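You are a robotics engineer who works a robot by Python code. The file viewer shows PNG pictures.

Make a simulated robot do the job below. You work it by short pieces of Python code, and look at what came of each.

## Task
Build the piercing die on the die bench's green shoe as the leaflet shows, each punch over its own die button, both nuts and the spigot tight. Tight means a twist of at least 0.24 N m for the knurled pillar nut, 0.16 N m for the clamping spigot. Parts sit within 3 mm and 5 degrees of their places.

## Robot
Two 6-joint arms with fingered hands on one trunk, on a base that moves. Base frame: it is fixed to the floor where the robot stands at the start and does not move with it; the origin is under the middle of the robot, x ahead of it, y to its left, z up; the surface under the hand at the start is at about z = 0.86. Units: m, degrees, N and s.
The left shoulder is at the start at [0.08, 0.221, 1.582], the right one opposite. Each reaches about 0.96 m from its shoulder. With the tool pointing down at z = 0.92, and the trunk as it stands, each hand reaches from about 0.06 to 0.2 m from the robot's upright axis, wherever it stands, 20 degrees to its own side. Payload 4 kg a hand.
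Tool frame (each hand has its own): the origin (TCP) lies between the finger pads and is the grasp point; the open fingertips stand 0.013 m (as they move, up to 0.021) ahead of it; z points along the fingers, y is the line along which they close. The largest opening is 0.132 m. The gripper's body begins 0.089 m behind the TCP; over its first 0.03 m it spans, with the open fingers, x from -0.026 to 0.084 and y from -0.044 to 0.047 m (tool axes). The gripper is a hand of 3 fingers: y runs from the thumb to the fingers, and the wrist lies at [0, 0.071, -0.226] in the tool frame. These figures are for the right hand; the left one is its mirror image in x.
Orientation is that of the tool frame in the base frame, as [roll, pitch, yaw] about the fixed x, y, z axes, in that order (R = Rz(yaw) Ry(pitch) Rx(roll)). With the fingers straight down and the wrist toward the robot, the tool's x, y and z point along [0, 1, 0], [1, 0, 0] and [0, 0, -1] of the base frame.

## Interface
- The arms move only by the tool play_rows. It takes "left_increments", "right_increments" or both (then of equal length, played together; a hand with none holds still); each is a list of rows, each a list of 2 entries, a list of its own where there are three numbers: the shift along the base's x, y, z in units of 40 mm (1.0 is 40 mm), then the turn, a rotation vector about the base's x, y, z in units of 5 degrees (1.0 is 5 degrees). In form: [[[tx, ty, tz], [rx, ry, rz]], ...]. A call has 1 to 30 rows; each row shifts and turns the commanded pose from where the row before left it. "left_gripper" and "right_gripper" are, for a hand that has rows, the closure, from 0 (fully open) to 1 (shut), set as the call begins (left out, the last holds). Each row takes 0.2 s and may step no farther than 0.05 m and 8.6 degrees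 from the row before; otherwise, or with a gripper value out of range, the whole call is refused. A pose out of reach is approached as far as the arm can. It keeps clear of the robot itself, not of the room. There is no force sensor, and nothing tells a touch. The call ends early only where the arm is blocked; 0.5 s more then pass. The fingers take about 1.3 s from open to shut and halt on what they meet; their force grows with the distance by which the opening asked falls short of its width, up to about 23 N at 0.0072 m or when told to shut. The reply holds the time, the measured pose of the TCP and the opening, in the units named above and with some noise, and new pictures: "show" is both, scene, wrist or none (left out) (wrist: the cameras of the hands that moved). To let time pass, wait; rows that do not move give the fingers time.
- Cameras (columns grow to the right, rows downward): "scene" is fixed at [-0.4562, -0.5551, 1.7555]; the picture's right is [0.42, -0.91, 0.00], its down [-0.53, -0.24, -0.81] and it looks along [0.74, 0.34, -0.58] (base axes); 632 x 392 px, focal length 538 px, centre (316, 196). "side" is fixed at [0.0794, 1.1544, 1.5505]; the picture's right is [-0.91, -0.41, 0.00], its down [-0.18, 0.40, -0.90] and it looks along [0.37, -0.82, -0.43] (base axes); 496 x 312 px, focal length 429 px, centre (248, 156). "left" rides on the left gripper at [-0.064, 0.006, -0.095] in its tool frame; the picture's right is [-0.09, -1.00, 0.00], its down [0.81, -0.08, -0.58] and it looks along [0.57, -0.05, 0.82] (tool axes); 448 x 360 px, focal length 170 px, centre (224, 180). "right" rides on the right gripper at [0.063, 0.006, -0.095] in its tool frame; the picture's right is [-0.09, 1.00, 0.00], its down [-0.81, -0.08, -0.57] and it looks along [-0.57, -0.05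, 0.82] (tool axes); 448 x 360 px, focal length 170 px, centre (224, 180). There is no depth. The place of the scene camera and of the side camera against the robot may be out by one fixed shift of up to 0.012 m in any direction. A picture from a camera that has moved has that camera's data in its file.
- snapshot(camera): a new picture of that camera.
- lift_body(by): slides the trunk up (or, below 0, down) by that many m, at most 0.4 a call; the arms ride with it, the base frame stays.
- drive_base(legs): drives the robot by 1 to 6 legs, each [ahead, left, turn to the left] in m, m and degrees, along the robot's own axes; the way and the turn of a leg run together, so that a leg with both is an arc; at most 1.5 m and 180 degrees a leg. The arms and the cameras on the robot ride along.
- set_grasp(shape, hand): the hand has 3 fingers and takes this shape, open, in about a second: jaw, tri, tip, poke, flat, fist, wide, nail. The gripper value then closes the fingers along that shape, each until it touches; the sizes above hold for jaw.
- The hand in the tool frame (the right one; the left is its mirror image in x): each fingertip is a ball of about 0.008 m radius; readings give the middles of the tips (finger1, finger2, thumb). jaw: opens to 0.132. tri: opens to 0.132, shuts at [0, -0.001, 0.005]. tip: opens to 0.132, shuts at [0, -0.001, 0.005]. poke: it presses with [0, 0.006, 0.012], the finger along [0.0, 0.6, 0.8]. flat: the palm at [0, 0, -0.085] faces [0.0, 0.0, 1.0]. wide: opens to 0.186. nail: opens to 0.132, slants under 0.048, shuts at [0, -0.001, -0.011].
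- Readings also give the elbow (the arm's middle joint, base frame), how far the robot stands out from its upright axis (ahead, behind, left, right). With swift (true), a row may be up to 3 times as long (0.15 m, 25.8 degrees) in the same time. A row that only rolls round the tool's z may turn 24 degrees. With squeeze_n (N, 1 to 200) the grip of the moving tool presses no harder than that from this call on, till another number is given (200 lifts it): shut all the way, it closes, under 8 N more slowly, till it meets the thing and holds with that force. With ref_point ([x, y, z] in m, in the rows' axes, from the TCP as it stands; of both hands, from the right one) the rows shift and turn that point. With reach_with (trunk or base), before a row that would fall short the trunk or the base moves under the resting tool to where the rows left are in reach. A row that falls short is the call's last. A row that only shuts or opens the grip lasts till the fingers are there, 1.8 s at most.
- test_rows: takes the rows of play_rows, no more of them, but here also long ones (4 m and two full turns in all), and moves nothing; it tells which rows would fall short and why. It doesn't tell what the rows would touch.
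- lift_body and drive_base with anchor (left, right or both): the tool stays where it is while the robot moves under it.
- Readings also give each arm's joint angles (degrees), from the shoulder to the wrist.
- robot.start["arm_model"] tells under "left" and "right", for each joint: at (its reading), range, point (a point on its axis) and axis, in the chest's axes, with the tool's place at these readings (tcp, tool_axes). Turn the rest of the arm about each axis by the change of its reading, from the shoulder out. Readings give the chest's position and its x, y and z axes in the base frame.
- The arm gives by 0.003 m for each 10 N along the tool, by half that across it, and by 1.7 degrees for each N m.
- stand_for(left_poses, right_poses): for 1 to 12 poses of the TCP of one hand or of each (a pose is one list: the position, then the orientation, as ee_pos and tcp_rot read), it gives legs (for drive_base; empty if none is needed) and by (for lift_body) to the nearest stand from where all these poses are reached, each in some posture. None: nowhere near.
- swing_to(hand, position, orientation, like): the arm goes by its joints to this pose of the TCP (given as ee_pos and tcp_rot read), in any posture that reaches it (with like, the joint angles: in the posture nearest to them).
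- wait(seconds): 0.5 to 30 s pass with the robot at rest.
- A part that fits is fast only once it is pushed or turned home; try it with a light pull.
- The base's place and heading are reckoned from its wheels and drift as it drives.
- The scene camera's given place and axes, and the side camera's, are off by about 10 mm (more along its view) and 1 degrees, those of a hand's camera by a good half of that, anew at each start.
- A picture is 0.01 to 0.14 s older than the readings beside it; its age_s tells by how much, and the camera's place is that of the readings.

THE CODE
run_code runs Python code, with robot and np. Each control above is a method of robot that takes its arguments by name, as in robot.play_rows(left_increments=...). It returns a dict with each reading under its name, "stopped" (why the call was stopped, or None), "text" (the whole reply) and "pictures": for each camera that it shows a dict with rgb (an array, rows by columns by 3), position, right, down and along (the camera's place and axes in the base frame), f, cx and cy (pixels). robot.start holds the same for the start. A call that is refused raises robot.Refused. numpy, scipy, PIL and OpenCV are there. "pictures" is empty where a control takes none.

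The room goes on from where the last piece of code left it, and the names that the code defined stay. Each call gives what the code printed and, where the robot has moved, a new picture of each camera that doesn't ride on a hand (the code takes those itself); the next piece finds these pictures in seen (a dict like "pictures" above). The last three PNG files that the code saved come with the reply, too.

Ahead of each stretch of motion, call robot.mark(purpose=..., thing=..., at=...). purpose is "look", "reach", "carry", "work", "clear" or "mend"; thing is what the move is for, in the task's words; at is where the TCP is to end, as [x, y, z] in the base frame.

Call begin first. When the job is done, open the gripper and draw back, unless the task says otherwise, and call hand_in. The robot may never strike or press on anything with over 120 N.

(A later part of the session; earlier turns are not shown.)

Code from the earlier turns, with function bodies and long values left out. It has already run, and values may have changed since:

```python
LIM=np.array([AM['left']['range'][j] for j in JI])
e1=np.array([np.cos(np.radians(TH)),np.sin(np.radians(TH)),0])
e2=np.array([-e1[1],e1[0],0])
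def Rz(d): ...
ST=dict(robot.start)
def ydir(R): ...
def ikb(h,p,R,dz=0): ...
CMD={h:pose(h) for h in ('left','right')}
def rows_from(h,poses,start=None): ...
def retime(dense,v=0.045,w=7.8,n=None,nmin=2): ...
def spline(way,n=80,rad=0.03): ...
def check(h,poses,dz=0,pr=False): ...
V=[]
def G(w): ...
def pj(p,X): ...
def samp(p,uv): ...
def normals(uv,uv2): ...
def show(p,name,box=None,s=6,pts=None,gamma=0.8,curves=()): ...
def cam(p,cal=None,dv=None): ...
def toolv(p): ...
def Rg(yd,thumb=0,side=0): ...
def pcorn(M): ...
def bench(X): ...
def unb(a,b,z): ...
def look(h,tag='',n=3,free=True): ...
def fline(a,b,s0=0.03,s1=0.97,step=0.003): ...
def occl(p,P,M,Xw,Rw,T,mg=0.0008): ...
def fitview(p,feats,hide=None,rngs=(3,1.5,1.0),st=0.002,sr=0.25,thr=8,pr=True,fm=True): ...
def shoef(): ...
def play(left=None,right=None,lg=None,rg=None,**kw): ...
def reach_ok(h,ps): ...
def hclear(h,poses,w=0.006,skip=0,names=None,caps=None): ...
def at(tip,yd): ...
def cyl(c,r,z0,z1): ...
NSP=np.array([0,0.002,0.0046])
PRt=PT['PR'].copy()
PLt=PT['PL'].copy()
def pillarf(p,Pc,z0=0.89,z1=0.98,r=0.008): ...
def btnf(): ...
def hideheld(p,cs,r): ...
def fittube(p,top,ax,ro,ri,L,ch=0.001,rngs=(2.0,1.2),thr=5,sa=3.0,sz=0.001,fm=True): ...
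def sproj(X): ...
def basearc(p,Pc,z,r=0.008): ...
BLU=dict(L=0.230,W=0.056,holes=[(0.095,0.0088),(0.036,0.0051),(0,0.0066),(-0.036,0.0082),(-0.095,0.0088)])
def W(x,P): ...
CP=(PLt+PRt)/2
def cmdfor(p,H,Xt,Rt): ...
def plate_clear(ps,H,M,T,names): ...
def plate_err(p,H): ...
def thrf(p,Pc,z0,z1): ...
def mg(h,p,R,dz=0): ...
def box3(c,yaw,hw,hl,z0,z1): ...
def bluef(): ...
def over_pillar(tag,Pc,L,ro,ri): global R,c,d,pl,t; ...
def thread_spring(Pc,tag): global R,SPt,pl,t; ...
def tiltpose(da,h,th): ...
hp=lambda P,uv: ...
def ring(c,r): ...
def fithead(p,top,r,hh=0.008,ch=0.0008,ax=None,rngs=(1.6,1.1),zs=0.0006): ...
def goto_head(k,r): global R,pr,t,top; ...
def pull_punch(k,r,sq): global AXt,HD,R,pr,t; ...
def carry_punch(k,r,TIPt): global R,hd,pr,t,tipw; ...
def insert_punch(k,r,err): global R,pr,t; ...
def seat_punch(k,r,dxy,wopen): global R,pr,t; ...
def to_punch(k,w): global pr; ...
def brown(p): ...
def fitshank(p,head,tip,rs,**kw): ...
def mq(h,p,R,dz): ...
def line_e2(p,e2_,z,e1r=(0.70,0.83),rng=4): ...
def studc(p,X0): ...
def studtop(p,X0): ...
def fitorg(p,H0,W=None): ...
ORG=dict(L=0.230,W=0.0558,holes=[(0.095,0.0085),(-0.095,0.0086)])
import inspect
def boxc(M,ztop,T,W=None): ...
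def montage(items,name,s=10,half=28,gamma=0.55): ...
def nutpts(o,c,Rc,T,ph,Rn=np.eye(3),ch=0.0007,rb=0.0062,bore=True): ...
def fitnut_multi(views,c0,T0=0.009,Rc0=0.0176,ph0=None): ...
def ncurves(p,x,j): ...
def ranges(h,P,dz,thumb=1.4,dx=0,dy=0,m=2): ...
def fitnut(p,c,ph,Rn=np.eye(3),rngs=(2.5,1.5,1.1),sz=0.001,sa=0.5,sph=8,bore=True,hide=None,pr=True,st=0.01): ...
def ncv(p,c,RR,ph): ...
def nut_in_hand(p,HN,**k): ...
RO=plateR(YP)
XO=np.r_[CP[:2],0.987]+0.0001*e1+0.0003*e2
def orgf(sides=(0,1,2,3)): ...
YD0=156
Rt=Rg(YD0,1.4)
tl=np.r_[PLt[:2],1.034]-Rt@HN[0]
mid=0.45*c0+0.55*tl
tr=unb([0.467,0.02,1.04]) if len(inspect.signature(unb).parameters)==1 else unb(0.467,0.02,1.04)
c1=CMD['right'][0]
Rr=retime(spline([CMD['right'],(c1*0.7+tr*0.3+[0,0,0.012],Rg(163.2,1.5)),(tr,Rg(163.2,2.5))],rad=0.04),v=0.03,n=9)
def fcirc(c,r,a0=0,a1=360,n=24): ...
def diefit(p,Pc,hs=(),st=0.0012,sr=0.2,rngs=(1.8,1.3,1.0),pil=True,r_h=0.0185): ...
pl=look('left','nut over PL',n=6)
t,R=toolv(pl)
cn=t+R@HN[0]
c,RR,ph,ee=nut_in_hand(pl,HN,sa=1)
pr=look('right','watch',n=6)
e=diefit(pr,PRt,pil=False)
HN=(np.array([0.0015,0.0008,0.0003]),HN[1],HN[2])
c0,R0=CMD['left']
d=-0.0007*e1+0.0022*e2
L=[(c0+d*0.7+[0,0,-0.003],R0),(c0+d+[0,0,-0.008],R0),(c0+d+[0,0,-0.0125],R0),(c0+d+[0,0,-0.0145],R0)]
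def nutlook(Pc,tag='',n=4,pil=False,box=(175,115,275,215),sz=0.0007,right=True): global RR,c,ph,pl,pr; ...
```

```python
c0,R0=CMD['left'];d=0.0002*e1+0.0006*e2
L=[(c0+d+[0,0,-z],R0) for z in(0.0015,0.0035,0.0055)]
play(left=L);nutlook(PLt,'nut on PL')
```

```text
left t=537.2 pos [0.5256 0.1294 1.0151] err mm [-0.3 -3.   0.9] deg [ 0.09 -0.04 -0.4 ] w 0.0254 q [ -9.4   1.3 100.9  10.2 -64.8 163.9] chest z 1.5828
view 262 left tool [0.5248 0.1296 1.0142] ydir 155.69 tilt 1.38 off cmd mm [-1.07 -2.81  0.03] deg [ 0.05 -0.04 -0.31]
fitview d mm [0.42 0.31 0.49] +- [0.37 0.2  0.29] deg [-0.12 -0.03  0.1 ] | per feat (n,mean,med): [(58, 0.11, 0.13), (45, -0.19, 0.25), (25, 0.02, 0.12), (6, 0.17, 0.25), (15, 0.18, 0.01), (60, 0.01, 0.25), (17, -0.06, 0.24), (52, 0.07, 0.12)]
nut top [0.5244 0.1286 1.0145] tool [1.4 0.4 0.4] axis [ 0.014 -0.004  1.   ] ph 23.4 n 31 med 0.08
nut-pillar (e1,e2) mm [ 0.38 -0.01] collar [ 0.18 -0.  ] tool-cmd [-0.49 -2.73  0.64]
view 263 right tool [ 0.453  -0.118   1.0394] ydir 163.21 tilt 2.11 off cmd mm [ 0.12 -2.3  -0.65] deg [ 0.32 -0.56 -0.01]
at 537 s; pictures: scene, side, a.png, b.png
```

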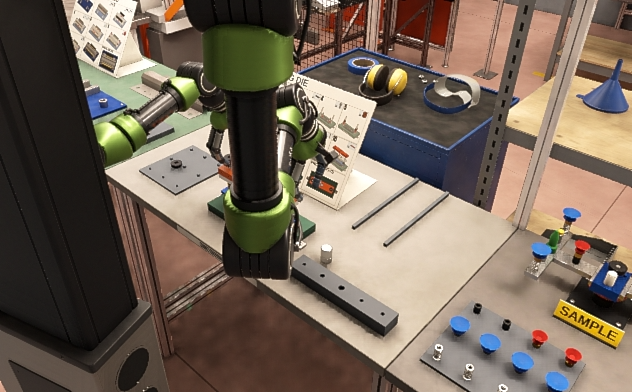

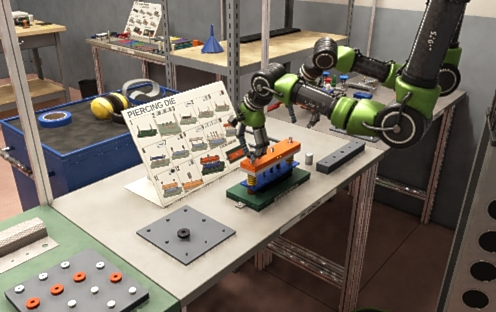

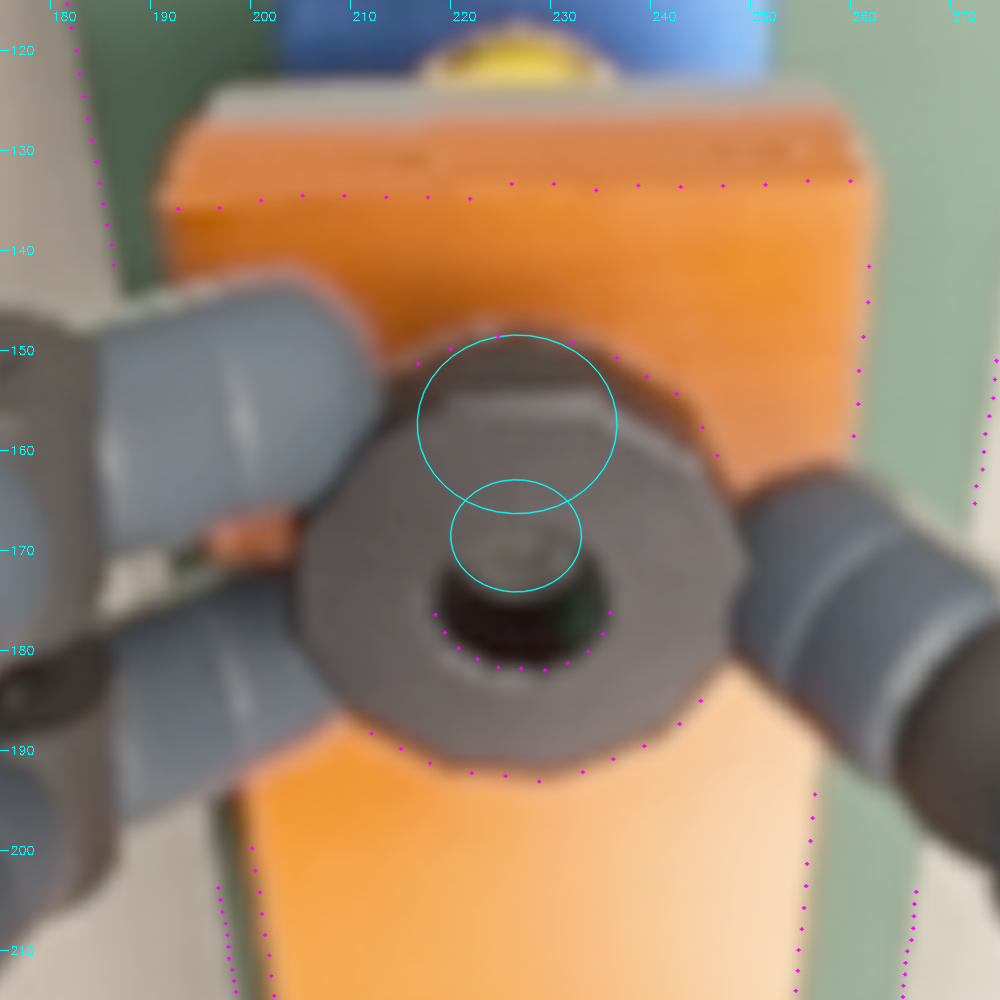

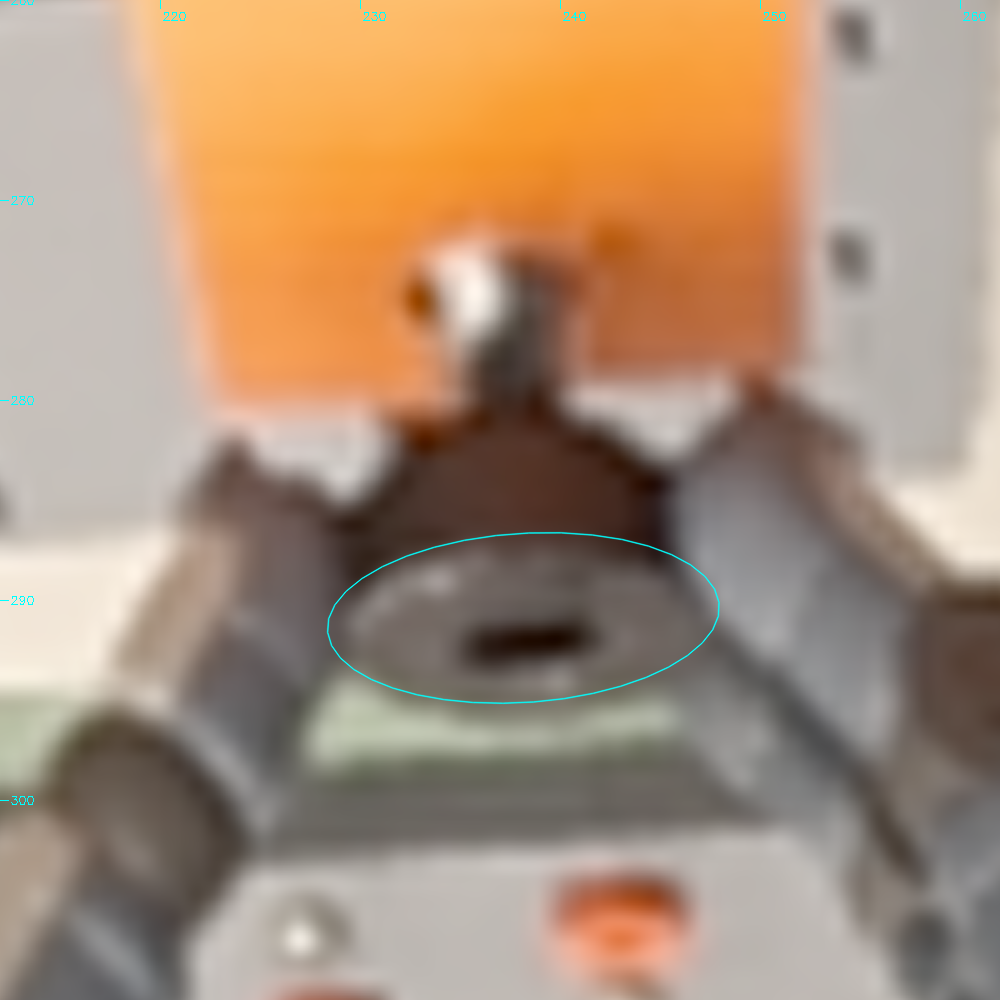

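```python
c0,R0=CMD['left']
L=[(c0+[0,0,-z],R0) for z in(0.002,0.004)]
play(left=L);nutlook(PLt,'nut on PL')
```

```text
left t=537.9 pos [0.5255 0.1306 1.0114] err mm [-0.4 -1.8  1.2] deg [ 0.09 -0.04 -0.4 ] w 0.0254 q [ -9.4   1.3 100.2  10.3 -64.1 163.7] chest z 1.5828
view 264 left tool [0.5257 0.1307 1.0108] ydir 155.71 tilt 1.36 off cmd mm [-0.22 -1.71  0.58] deg [ 0.   -0.05 -0.29]
fitview d mm [-0.05 -0.77 -0.13] +- [0.36 0.2  0.29] deg [-0.05 -0.02  0.08] | per feat (n,mean,med): [(58, 0.14, 0.12), (45, -0.22, 0.27), (26, 0.04, 0.12), (6, 0.06, 0.02), (15, 0.18, 0.22), (60, 0.0, 0.25), (16, -0.03, 0.25), (53, 0.03, 0.11)]
nut top [0.5247 0.1286 1.0103] tool [1.6 0.4 0.4] axis [0.014 0.001 1.   ] ph 22.5 n 32 med 0.13
nut-pillar (e1,e2) mm [0.64 0.04] collar [ 0.46 -0.03] tool-cmd [-0.16 -2.6   0.5 ]
view 265 right tool [ 0.4529 -0.118   1.0394] ydir 163.21 tilt 2.10 off cmd mm [-0.03 -2.3  -0.6 ] deg [ 0.32 -0.57 -0.01]
at 538 s; pictures: scene, side, a.png, b.png
```

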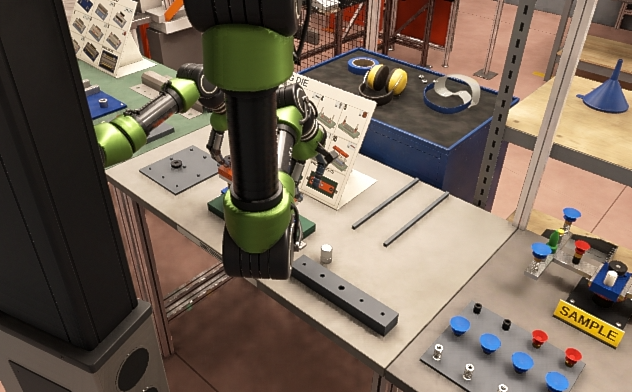

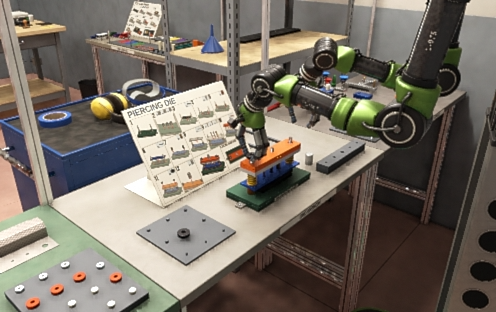

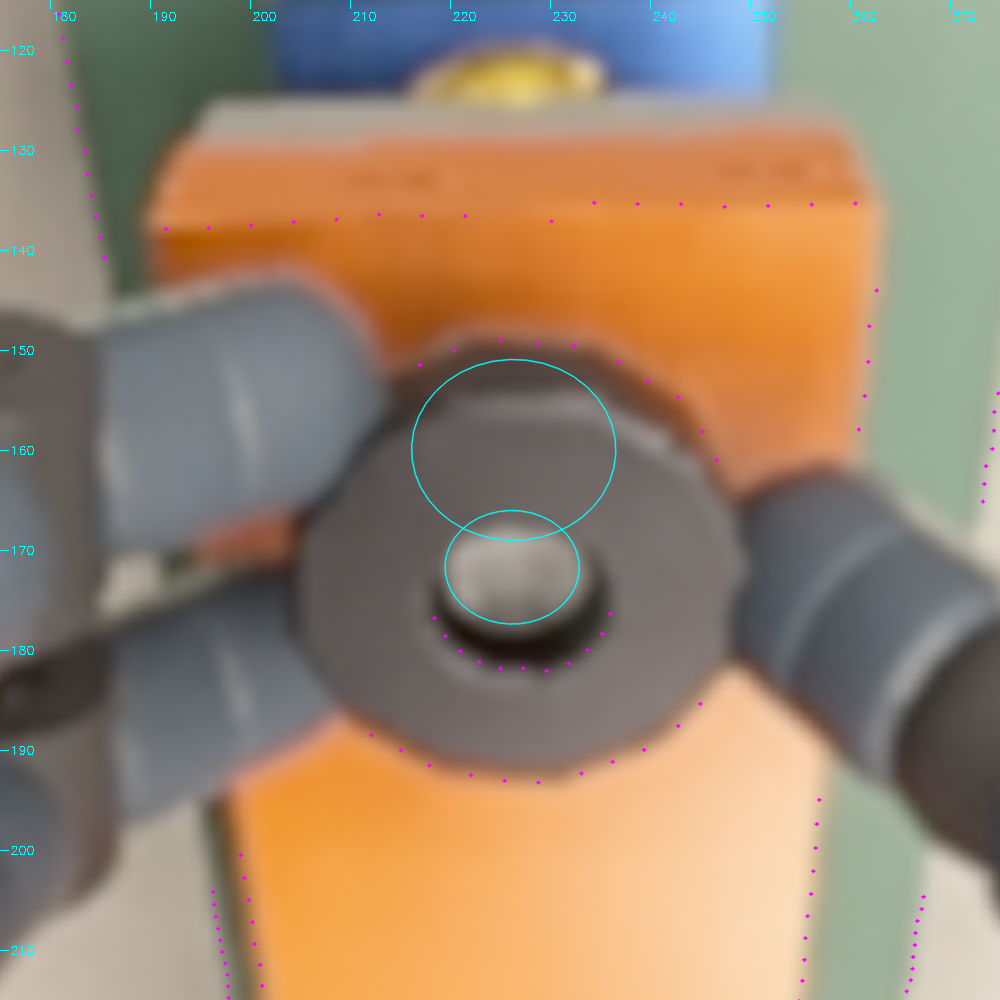

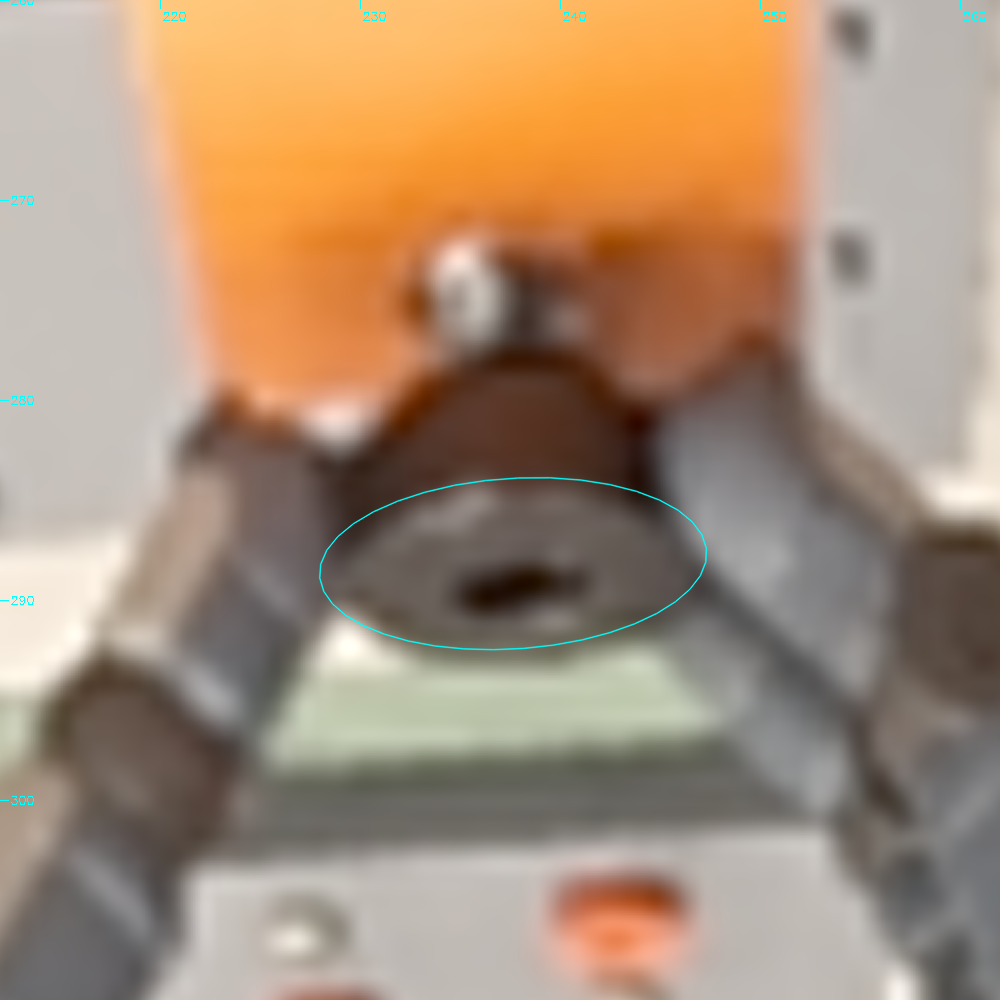

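```python
c0,R0=CMD['left']
L=[(c0+[0,0,-z],R0) for z in(0.002,0.004)]
play(left=L);nutlook(PLt,'nut on PL')
```

```text
left t=538.4 pos [0.5259 0.1295 1.0083] err mm [ 0.  -2.9  2.1] deg [ 0.09 -0.04 -0.4 ] w 0.0253 q [ -9.5   1.2  99.9  10.2 -63.7 163.7] chest z 1.5827
view 266 left tool [0.5254 0.1301 1.0086] ydir 155.69 tilt 1.40 off cmd mm [-0.47 -2.31  2.38] deg [ 0.04 -0.02 -0.31]
fitview d mm [-0.   -0.46 -0.32] +- [0.35 0.22 0.31] deg [-0.14 -0.    0.11] | per feat (n,mean,med): [(58, 0.11, 0.13), (45, -0.15, 0.13), (27, 0.08, 0.16), (6, -0.13, 0.13), (14, 0.04, 0.12), (60, 0.07, 0.25), (12, 0.09, 0.47), (53, 0.06, 0.12)]
nut top [0.5244 0.1279 1.008 ] tool [1.7 0.4 0.4] axis [ 0.02  -0.001  1.   ] ph 22.5 n 30 med 0.10
nut-pillar (e1,e2) mm [ 0.59 -0.62] collar [ 0.31 -0.69] tool-cmd [-0.35 -3.05  2.2 ]
view 267 right tool [ 0.4529 -0.1182  1.0394] ydir 163.21 tilt 2.11 off cmd mm [ 0.02 -2.5  -0.6 ] deg [ 0.33 -0.56 -0.01]
at 538 s; pictures: scene, side, a.png, b.png
```

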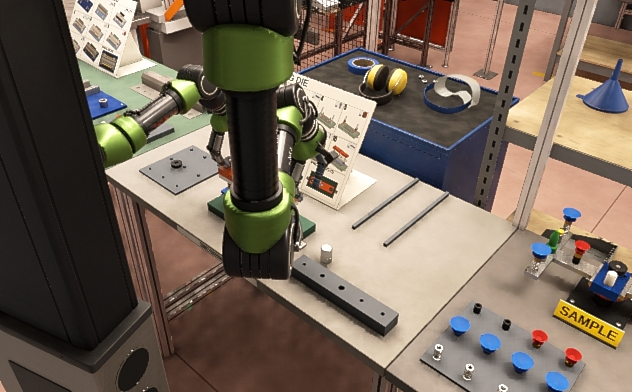

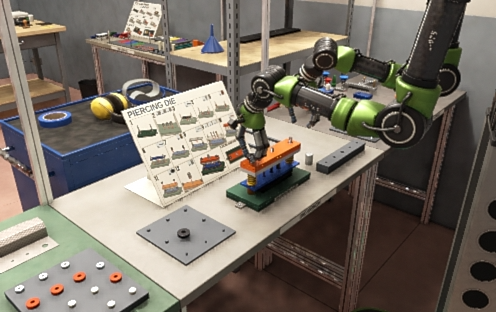

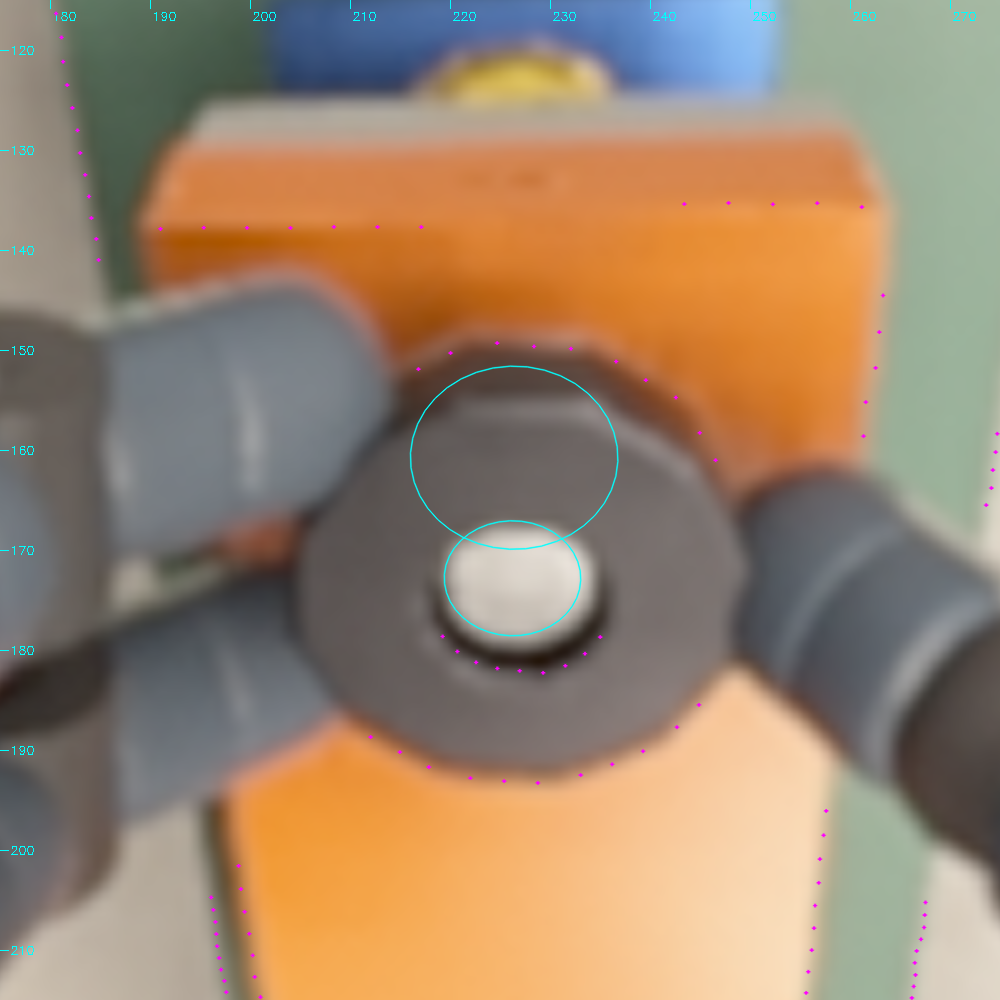

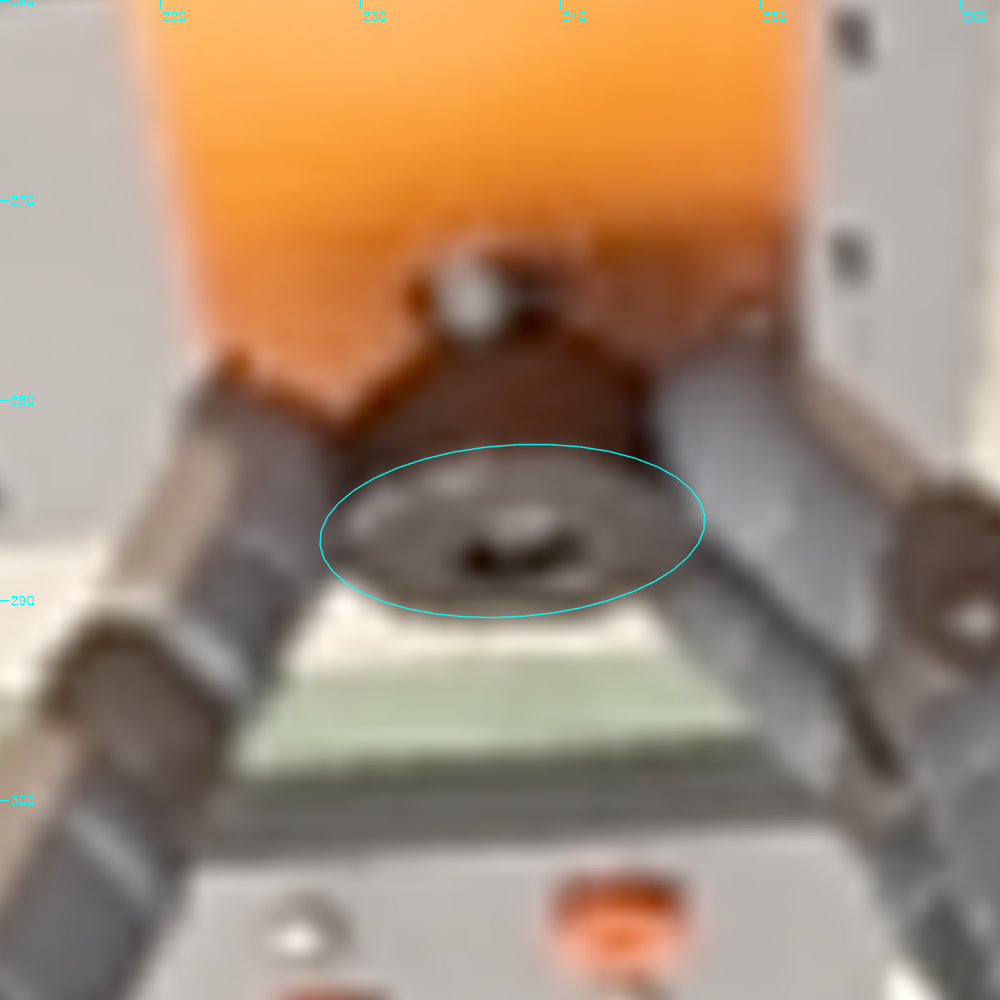

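```python
def turn_rows(h,ang,dz=0.0,cn=None,w=8.3,dxy=(0,0),n=None):
    c0,R0=CMD[h];cn=np.array(HN[0] if cn is None else cn);A=c0+R0@cn
    dense=[(A+np.r_[np.array(dxy)*s,dz*s]-Rz(ang*s)@R0@cn,Rz(ang*s)@R0) for s in np.linspace(0,1,61)]
    return retime(dense,0.045,w,n)
L=turn_rows('left',-98,-0.0005,dxy=(0,-0.001));print(len(L),check('left',L),reach_ok('left',L),hclear('left',L,w=0.028,names=['orange','stud','leaf']))
robot.mark(purpose='work',thing='knurled pillar nut',at=[float(x) for x in L[-1][0]])
ph_0=ph;yd_0=ydir(toolv(pl)[1])
play(left=L);nutlook(PLt,'stroke1',box=(165,115,285,225))
print('nut turn rel. to hand',np.degrees(ph-ph_0)-(ydir(toolv(pl)[1])-yd_0))
```

```text
14 2.983107416650924 True {'orange': (np.float64(4.9), 36)}
left t=541.7 pos [0.5236 0.1282 1.0074] err mm [-1.8 -0.7  1.7] deg [ 0.14  0.03 -0.  ] w 0.0276 q [  -4.6   15.    82.4   36.7 -112.6   72.5] chest z 1.5821
view 268 left tool [0.5239 0.1276 1.0072] ydir 58.03 tilt 1.52 off cmd mm [-1.49 -1.31  1.49] deg [0.16 0.06 0.03]
fitview d mm [ 0.62 -0.2   0.74] +- [0.23 0.52 0.3 ] deg [0.07 0.09 0.06] | per feat (n,mean,med): [(82, 0.0, 0.12), (21, 0.03, 0.01), (7, -0.06, 0.1), (52, -0.05, 0.12), (2, -0.25, 0.5), (36, -0.1, 0.12)]
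nut top [0.5231 0.1287 1.0078] tool [1.8 0.5 0.3] axis [-0.009 -0.003  1.   ] ph 17.0 n 31 med 0.06
nut-pillar (e1,e2) mm [-0.96 -0.25] collar [-0.86 -0.17] tool-cmd [-1.05 -1.46  2.35]
view 269 right tool [ 0.453  -0.1177  1.0394] ydir 163.21 tilt 2.09 off cmd mm [ 0.1  -1.98 -0.55] deg [ 0.26 -0.55 -0.01]
nut turn rel. to hand 2.1614909939007134
at 542 s; pictures: scene, side, a.png, b.png
```

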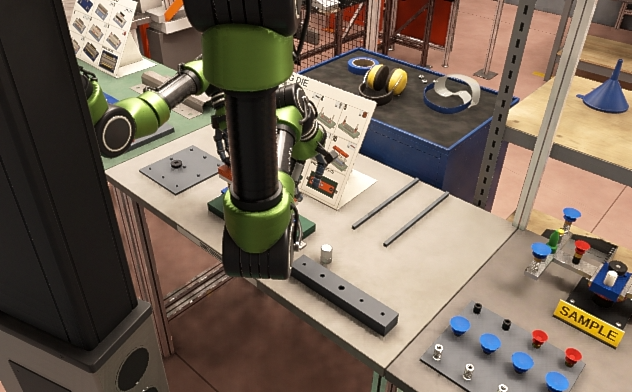

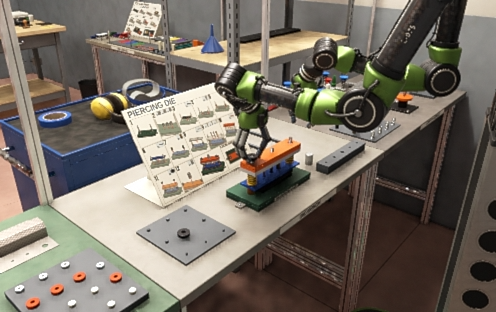

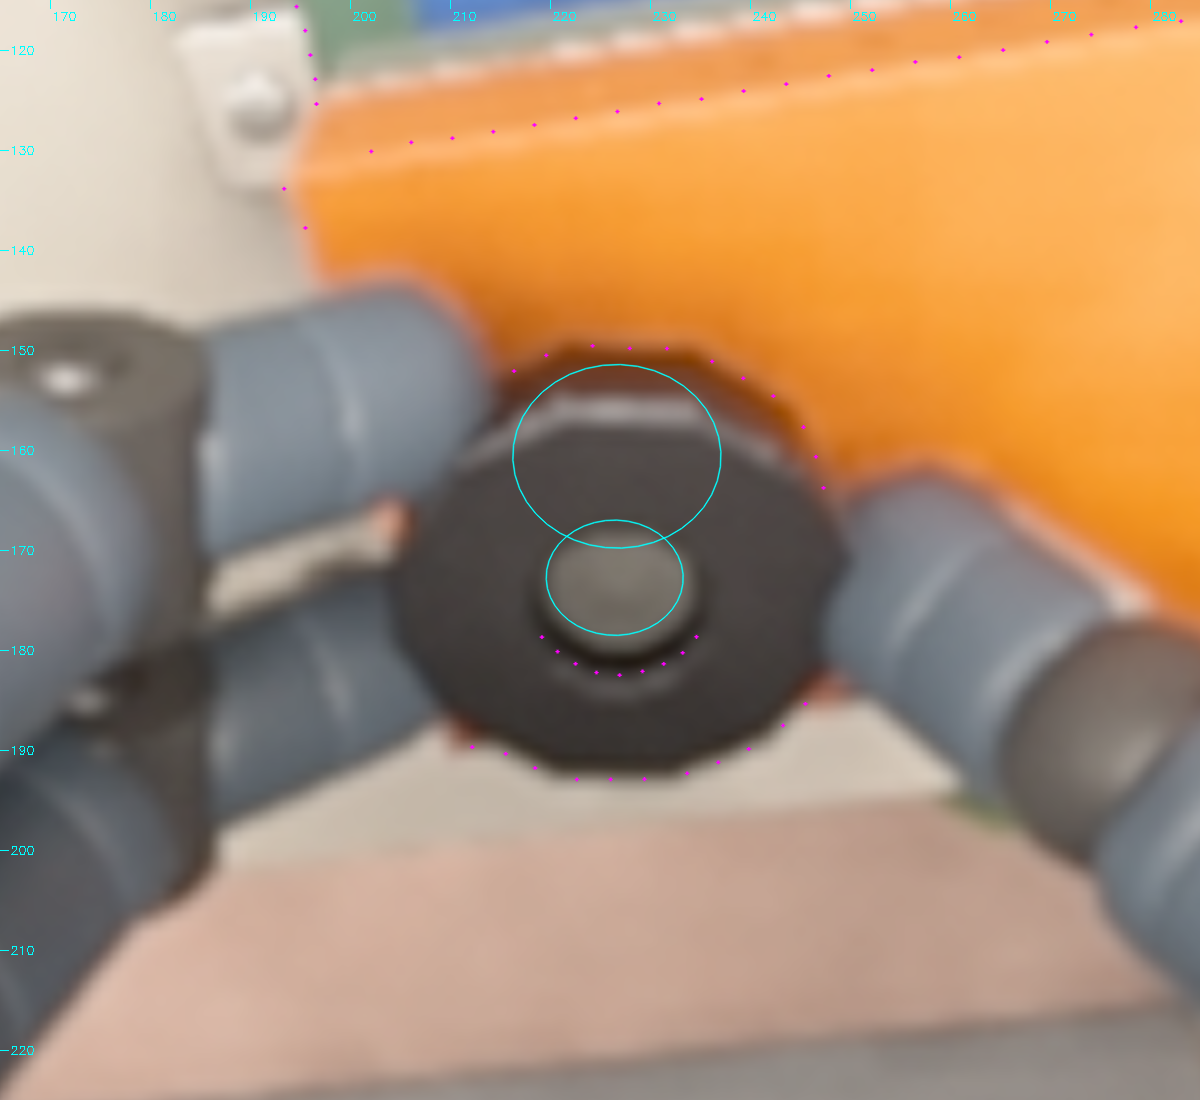

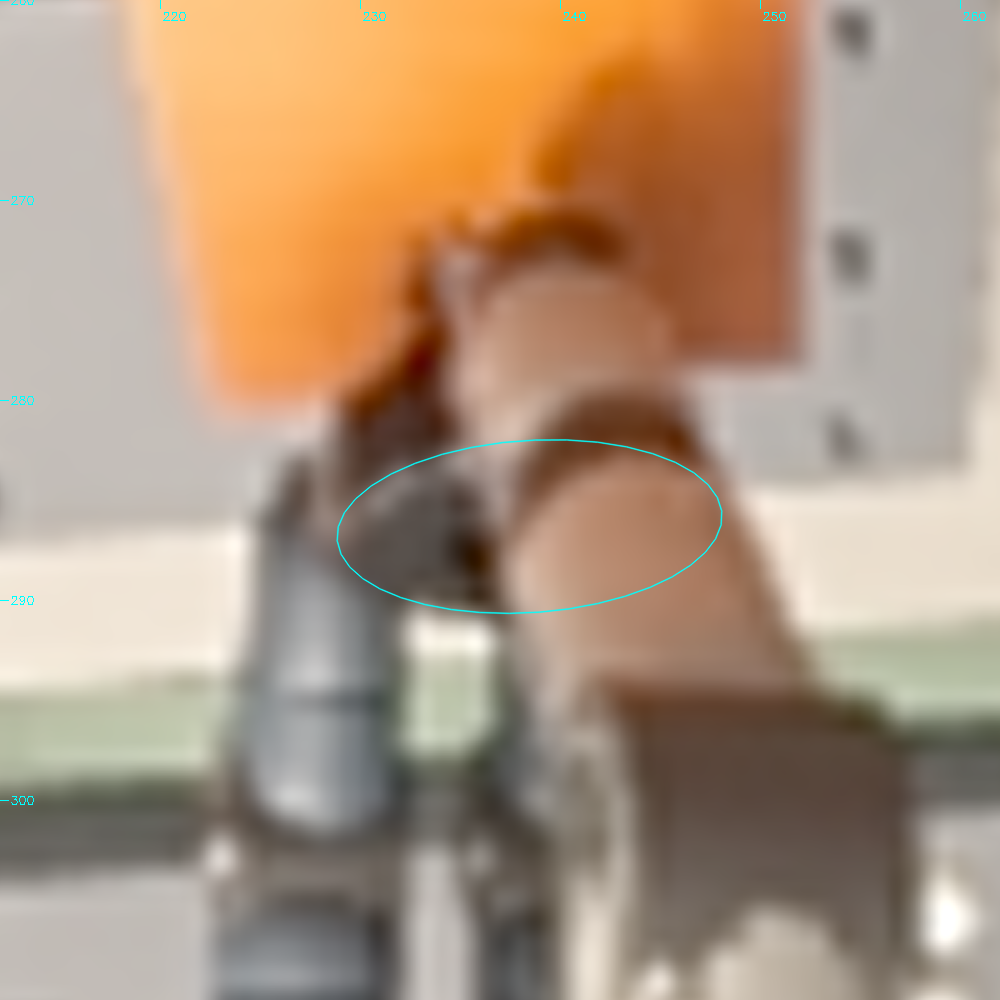

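```python
def pilltop(p,c,z0=1.0055,r=0.0052):
    """depth of the pillar's end under the nut's top, from its far edge"""
    o=cam(p)[0];az=np.degrees(np.arctan2(*(o-c)[1::-1]));best=[]
    zs=np.arange(z0-0.004,z0+0.004,0.0001)
    for z in zs:
        P,T=fcirc(np.r_[c[:2],z],r,az+140,az+220,11);uv=pj(p,P);nr=normals(uv,pj(p,P+1e-4*T));cc=pj(p,np.r_[c[:2],z][None])[0];nr*=np.sign(((uv-cc)*nr).sum(1))[:,None]
        best.append((samp(p,uv-0.5*nr)-samp(p,uv+0.5*nr)).sum())
    return c[2]-zs[int(np.argmax(best))]
for i in(264,266,268):
    p=V[i];cc,_,_,_=nut_in_hand(p,HN,sa=0.5,sz=0.0002,pr=False);print(i,np.round(cc,4),round(pilltop(p,cc)*1e3,2))
def ranges2(h,P,thumb,side,m=1.5):
    ok=[yd for yd in np.arange(0,210,1.0) if (lambda q:q is not None and np.minimum(q-LIM[:,0],LIM[:,1]-q).min()>=m)(ikb(h,np.array(P)-Rg(yd,thumb,side)@NSP,Rg(yd,thumb,side),0))]
    runs=np.split(np.array(ok),np.where(np.diff(ok)>1)[0]+1);r=max(runs,key=len);return r[0],r[-1],r[-1]-r[0]
for th in(-4,1.4,6):
    print(th,[ranges2('left',np.r_[PLt[:2],1.0],th,sd) for sd in(-8,0,8)])
Lb=turn_rows('left',90,w=20)
try:print(len(Lb),robot.test_rows(left_increments=rows_from('left',Lb))['text'][:300])
except Exception as ex:print(ex)
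```

```text
264 [0.5246 0.1286 1.0104] 4.69
266 [0.5243 0.128  1.0081] 3.13
268 [0.5231 0.1288 1.0078] 2.56
-4 [(np.float64(65.0), np.float64(165.0), np.float64(100.0)), (np.float64(59.0), np.float64(162.0), np.float64(103.0)), (np.float64(53.0), np.float64(158.0), np.float64(105.0))]
1.4 [(np.float64(62.0), np.float64(163.0), np.float64(101.0)), (np.float64(56.0), np.float64(161.0), np.float64(105.0)), (np.float64(49.0), np.float64(158.0), np.float64(109.0))]
6 [(np.float64(59.0), np.float64(162.0), np.float64(103.0)), (np.float64(52.0), np.float64(160.0), np.float64(108.0)), (np.float64(45.0), np.float64(158.0), np.float64(113.0))]
7 every row is in reach
left fingertips at the last pose, as now bent (base frame): [[0.516, 0.15, 1.003], [0.502, 0.13, 1.003], [0.543, 0.118, 1.004]]
at 542 s; pictures: scene, side
```

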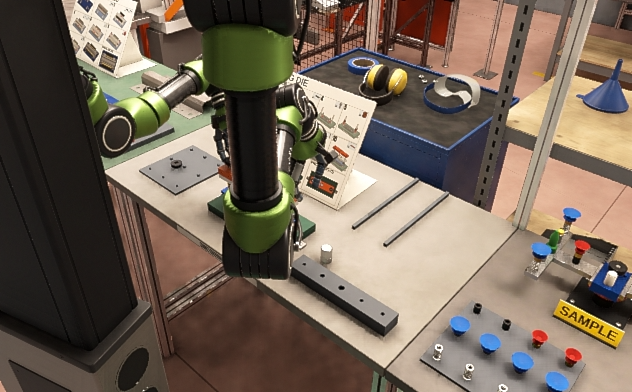

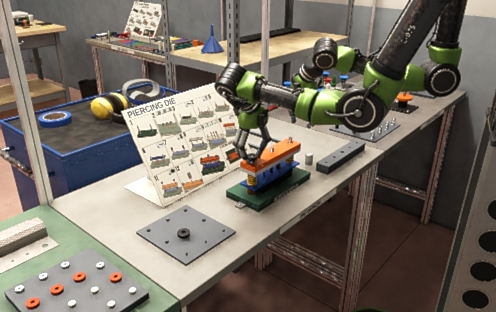

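```python
ph_n=ph
L=[CMD['left']]+turn_rows('left',101,0.0012,w=15,dxy=(0.0003,0.0));print(len(L),check('left',L),reach_ok('left',L))
robot.mark(purpose='work',thing='knurled pillar nut',at=[float(x) for x in L[-1][0]])
play(left=L,lg=G(0.037),swift=True)
def freenut(Pc,c0,ph0,tag='',n=3,h='left',draw=True):
    global pl
    p=look(h,tag,n=n);pl=p
    e=diefit(p,Pc,[c0-[0,0,0.002],c0-[0,0,0.009]],pil=False);c,RR,ph,ee,_=fitnut(p,c0,ph0,sa=0.5,sz=0.0007)
    t,R=toolv(p);d=pilltop(p,c);print('pillar end under nut top %.2f mm'%(d*1e3),'tool-cmd',np.round((t-CMD[h][0])*1e3,2),'nut-pillar',np.round((c-Pc)[:2]*1e3,2))
    if draw:show(p,'a.png',(165,115,285,225),9,gamma=0.6,pts=np.r_[e,ee])
    return c,ph,R.T@(c-t),d
c,ph,ct,d=freenut(PLt,np.r_[PLt[:2],1.0076],ph_n)
```

```text
10 2.7529482700697088 True
left t=544.9 pos [0.5262 0.1292 1.0083] err mm [ 0.1 -2.3  1.4] deg [-0.47  0.18 -0.2 ] w 0.0356 q [ -9.8   1.3  99.8   8.2 -63.3 167.6] chest z 1.5821
view 270 left tool [0.5256 0.1295 1.0082] ydir 158.87 tilt 1.45 off cmd mm [-0.52 -1.98  1.31] deg [-0.44  0.14 -0.12]
fitview d mm [ 0.34 -0.44  0.09] +- [0.33 0.2  0.3 ] deg [-0.01 -0.02  0.02] | per feat (n,mean,med): [(64, 0.1, 0.12), (45, -0.21, 0.26), (25, 0.1, 0.14), (6, -0.11, 0.12), (15, 0.12, 0.26), (65, 0.01, 0.25), (15, -0.09, 0.47), (54, 0.07, 0.12)]
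nut top [0.5242 0.1281 1.0079] tool [1.4 1.3 0.5] axis [-0.001 -0.001  1.   ] ph 17.6 n 40 med 0.07
pillar end under nut top 2.55 mm tool-cmd [-0.13 -2.46  1.41] nut-pillar [ 0.2  -0.58]
at 545 s; pictures: scene, side, a.png
```

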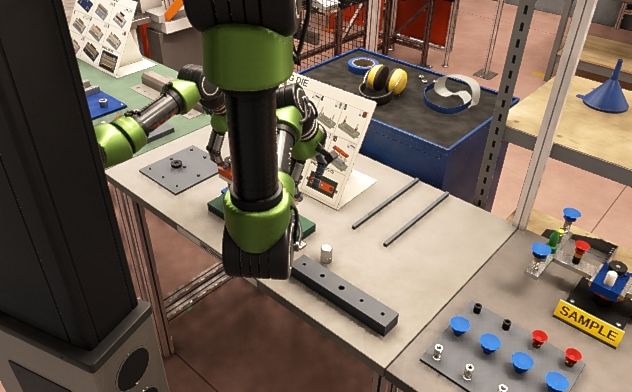

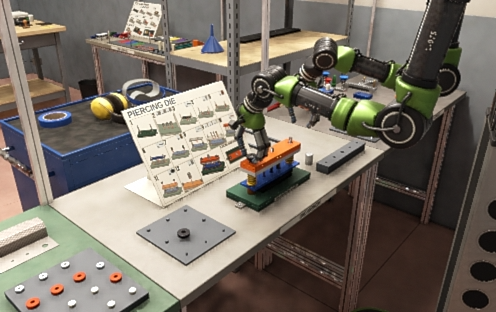

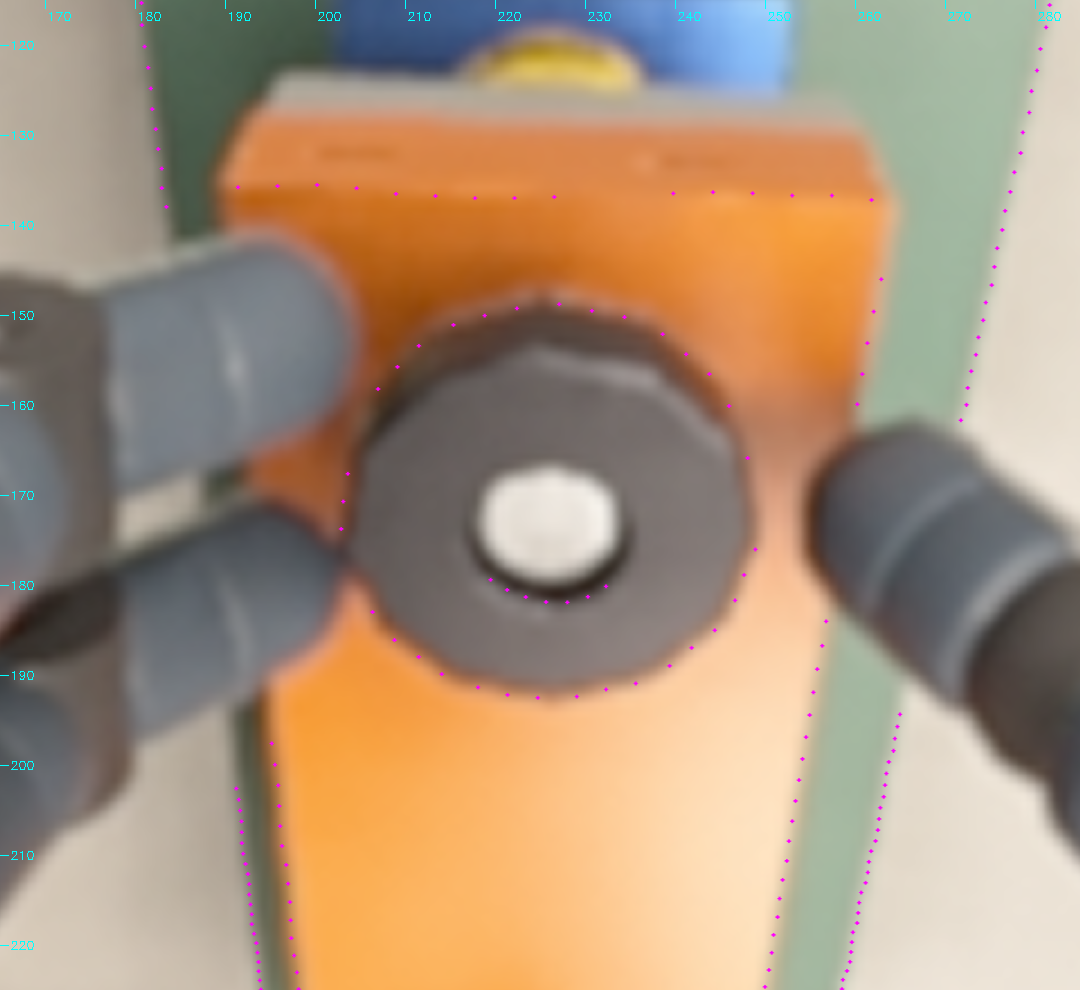

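```python
NLOG=[]
def cycle(Pc,ang,pitch,sq=14,dxy=(0.0002,-0.0008),back=True,press=0.0006,g=0.019):
    global c,ph,ct,d
    h='left';ydA=ydir(toolv(pl)[1]);adv=pitch*ang/360
    L=[CMD[h]]+turn_rows(h,-ang,-adv-press,dxy=dxy)
    assert check(h,L)>1
    play(left=L,lg=G(g),squeeze_n=sq)
    w_held=ST['left_opening'] if 'left_opening' in ST else None
    c1,ph1,ct1,d1=freenut(Pc,c-[0,0,adv],ph-np.radians(ang-1),'stroke end',n=2,draw=not back)
    slip=np.degrees(ph1-ph)-(ydir(toolv(pl)[1])-ydA);print('   slip in hand %.1f deg'%slip)
    c,ph,ct,d=c1,ph1,ct1,d1
    if back:
        L=[CMD[h]]+turn_rows(h,ang,press,w=15,dxy=-np.array(dxy))
        play(left=L,lg=G(0.037),swift=True)
        c,ph,ct,d=freenut(Pc,np.r_[Pc[:2],c1[2]],ph1,'back')
        print('   moved on return %.1f deg'%np.degrees(ph-ph1))
    NLOG.append((c[2],d,slip))
for k in range(2):cycle(PLt,101,0.002)
print(NLOG)
```

```text
left t=548.6 pos [0.5251 0.1267 1.0063] err mm [-0.8 -1.4  0.6] deg [-0.12  0.19  0.1 ] w 0.0268 q [  -4.7   15.2   81.9   37.  -112.5   72.7] chest z 1.5811
view 271 left tool [0.5245 0.1269 1.0063] ydir 58.09 tilt 1.25 off cmd mm [-1.4  -1.22  0.51] deg [-0.05  0.22  0.1 ]
fitview d mm [-0.03 -0.04  1.07] +- [0.23 0.47 0.29] deg [0.04 0.16 0.1 ] | per feat (n,mean,med): [(83, -0.0, 0.11), (21, 0.08, 0.12), (8, -0.06, 0.06), (52, -0.06, 0.13), (2, -0.1, 0.13), (37, -0.13, 0.13)]
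nut top [0.5233 0.129  1.0073] tool [1.9 1.4 0.2] axis [-0.002 -0.001  1.   ] ph 10.6 n 27 med 0.08
pillar end under nut top 2.21 mm tool-cmd [-1.74 -1.28  1.76] nut-pillar [-0.79  0.33]
   slip in hand 3.7 deg
left t=551.8 pos [0.5256 0.1291 1.0084] err mm [-0.5 -2.4  2.1] deg [-0. -0.  0.] w 0.0366 q [-10.2   1.2  99.9   7.5 -63.  168. ] chest z 1.5831
view 272 left tool [0.5251 0.129  1.0087] ydir 158.99 tilt 1.44 off cmd mm [-0.97 -2.48  2.35] deg [ 0.09  0.01 -0.01]
fitview d mm [ 0.32  0.21 -1.  ] +- [0.33 0.2  0.3 ] deg [-0.07 -0.06  0.04] | per feat (n,mean,med): [(63, 0.11, 0.12), (45, -0.16, 0.24), (27, 0.09, 0.12), (6, -0.03, 0.01), (15, 0.1, 0.14), (64, 0.03, 0.25), (14, -0.08, 0.44), (54, 0.05, 0.13)]
nut top [0.5244 0.1279 1.0071] tool [1.5 0.7 0.6] axis [0.002 0.    1.   ] ph 8.5 n 37 med 0.11
pillar end under nut top 2.23 mm tool-cmd [-0.52 -2.41  1.4 ] nut-pillar [ 0.37 -0.77]
   moved on return -2.1 deg
left t=555.9 pos [0.5246 0.1265 1.0083] err mm [-1.3 -1.6  3.1] deg [-0.34  0.21 -0.1 ] w 0.0272 q [  -4.6   15.2   81.8   37.1 -112.5   72.4] chest z 1.5819
view 273 left tool [0.5245 0.127  1.0079] ydir 57.98 tilt 1.01 off cmd mm [-1.36 -1.06  2.72] deg [-0.3   0.26 -0.02]
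fitview d mm [ 0.26 -0.44 -0.75] +- [0.23 0.49 0.3 ] deg [0.12 0.07 0.07] | per feat (n,mean,med): [(83, 0.0, 0.12), (21, 0.09, 0.13), (9, -0.08, 0.1), (52, -0.05, 0.12), (2, -0.32, 0.32), (37, -0.1, 0.14)]
nut top [0.5231 0.1288 1.0068] tool [2.4 1.  0.5] axis [-0.001 -0.     1.   ] ph 27.5 n 25 med 0.06
pillar end under nut top 1.69 mm tool-cmd [-1.26 -1.38  2.1 ] nut-pillar [-0.94  0.08]
   slip in hand -0.0 deg
left t=559.1 pos [0.5257 0.129  1.0078] err mm [-0.4 -2.5  2. ] deg [ 0.06 -0.13 -0.1 ] w 0.0388 q [-10.2   1.1  99.8   7.5 -62.9 167.9] chest z 1.5829
view 274 left tool [0.5258 0.129  1.0077] ydir 158.96 tilt 1.31 off cmd mm [-0.26 -2.52  1.91] deg [ 0.13 -0.16 -0.04]
fitview d mm [-0.12  0.14 -0.27] +- [0.33 0.2  0.29] deg [-0.11  0.01  0.01] | per feat (n,mean,med): [(64, 0.08, 0.12), (46, -0.16, 0.24), (29, 0.06, 0.1), (6, -0.06, 0.11), (14, 0.16, 0.23), (64, 0.02, 0.26), (15, -0.06, 0.51), (54, 0.05, 0.13)]
nut top [0.5243 0.1279 1.0066] tool [1.4 0.9 1. ] axis [0. 0. 1.] ph 27.2 n 35 med 0.09
pillar end under nut top 1.79 mm tool-cmd [-0.39 -2.57  1.76] nut-pillar [ 0.27 -0.79]
   moved on return -0.3 deg
[(np.float64(1.0071330694258076), np.float64(0.002233069425807921), np.float64(3.669372741454083)), (np.float64(1.0065944236714748), np.float64(0.0017944236714750872), np.float64(-0.03432967827485811))]
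at 559 s; pictures: scene, side, a.png
```

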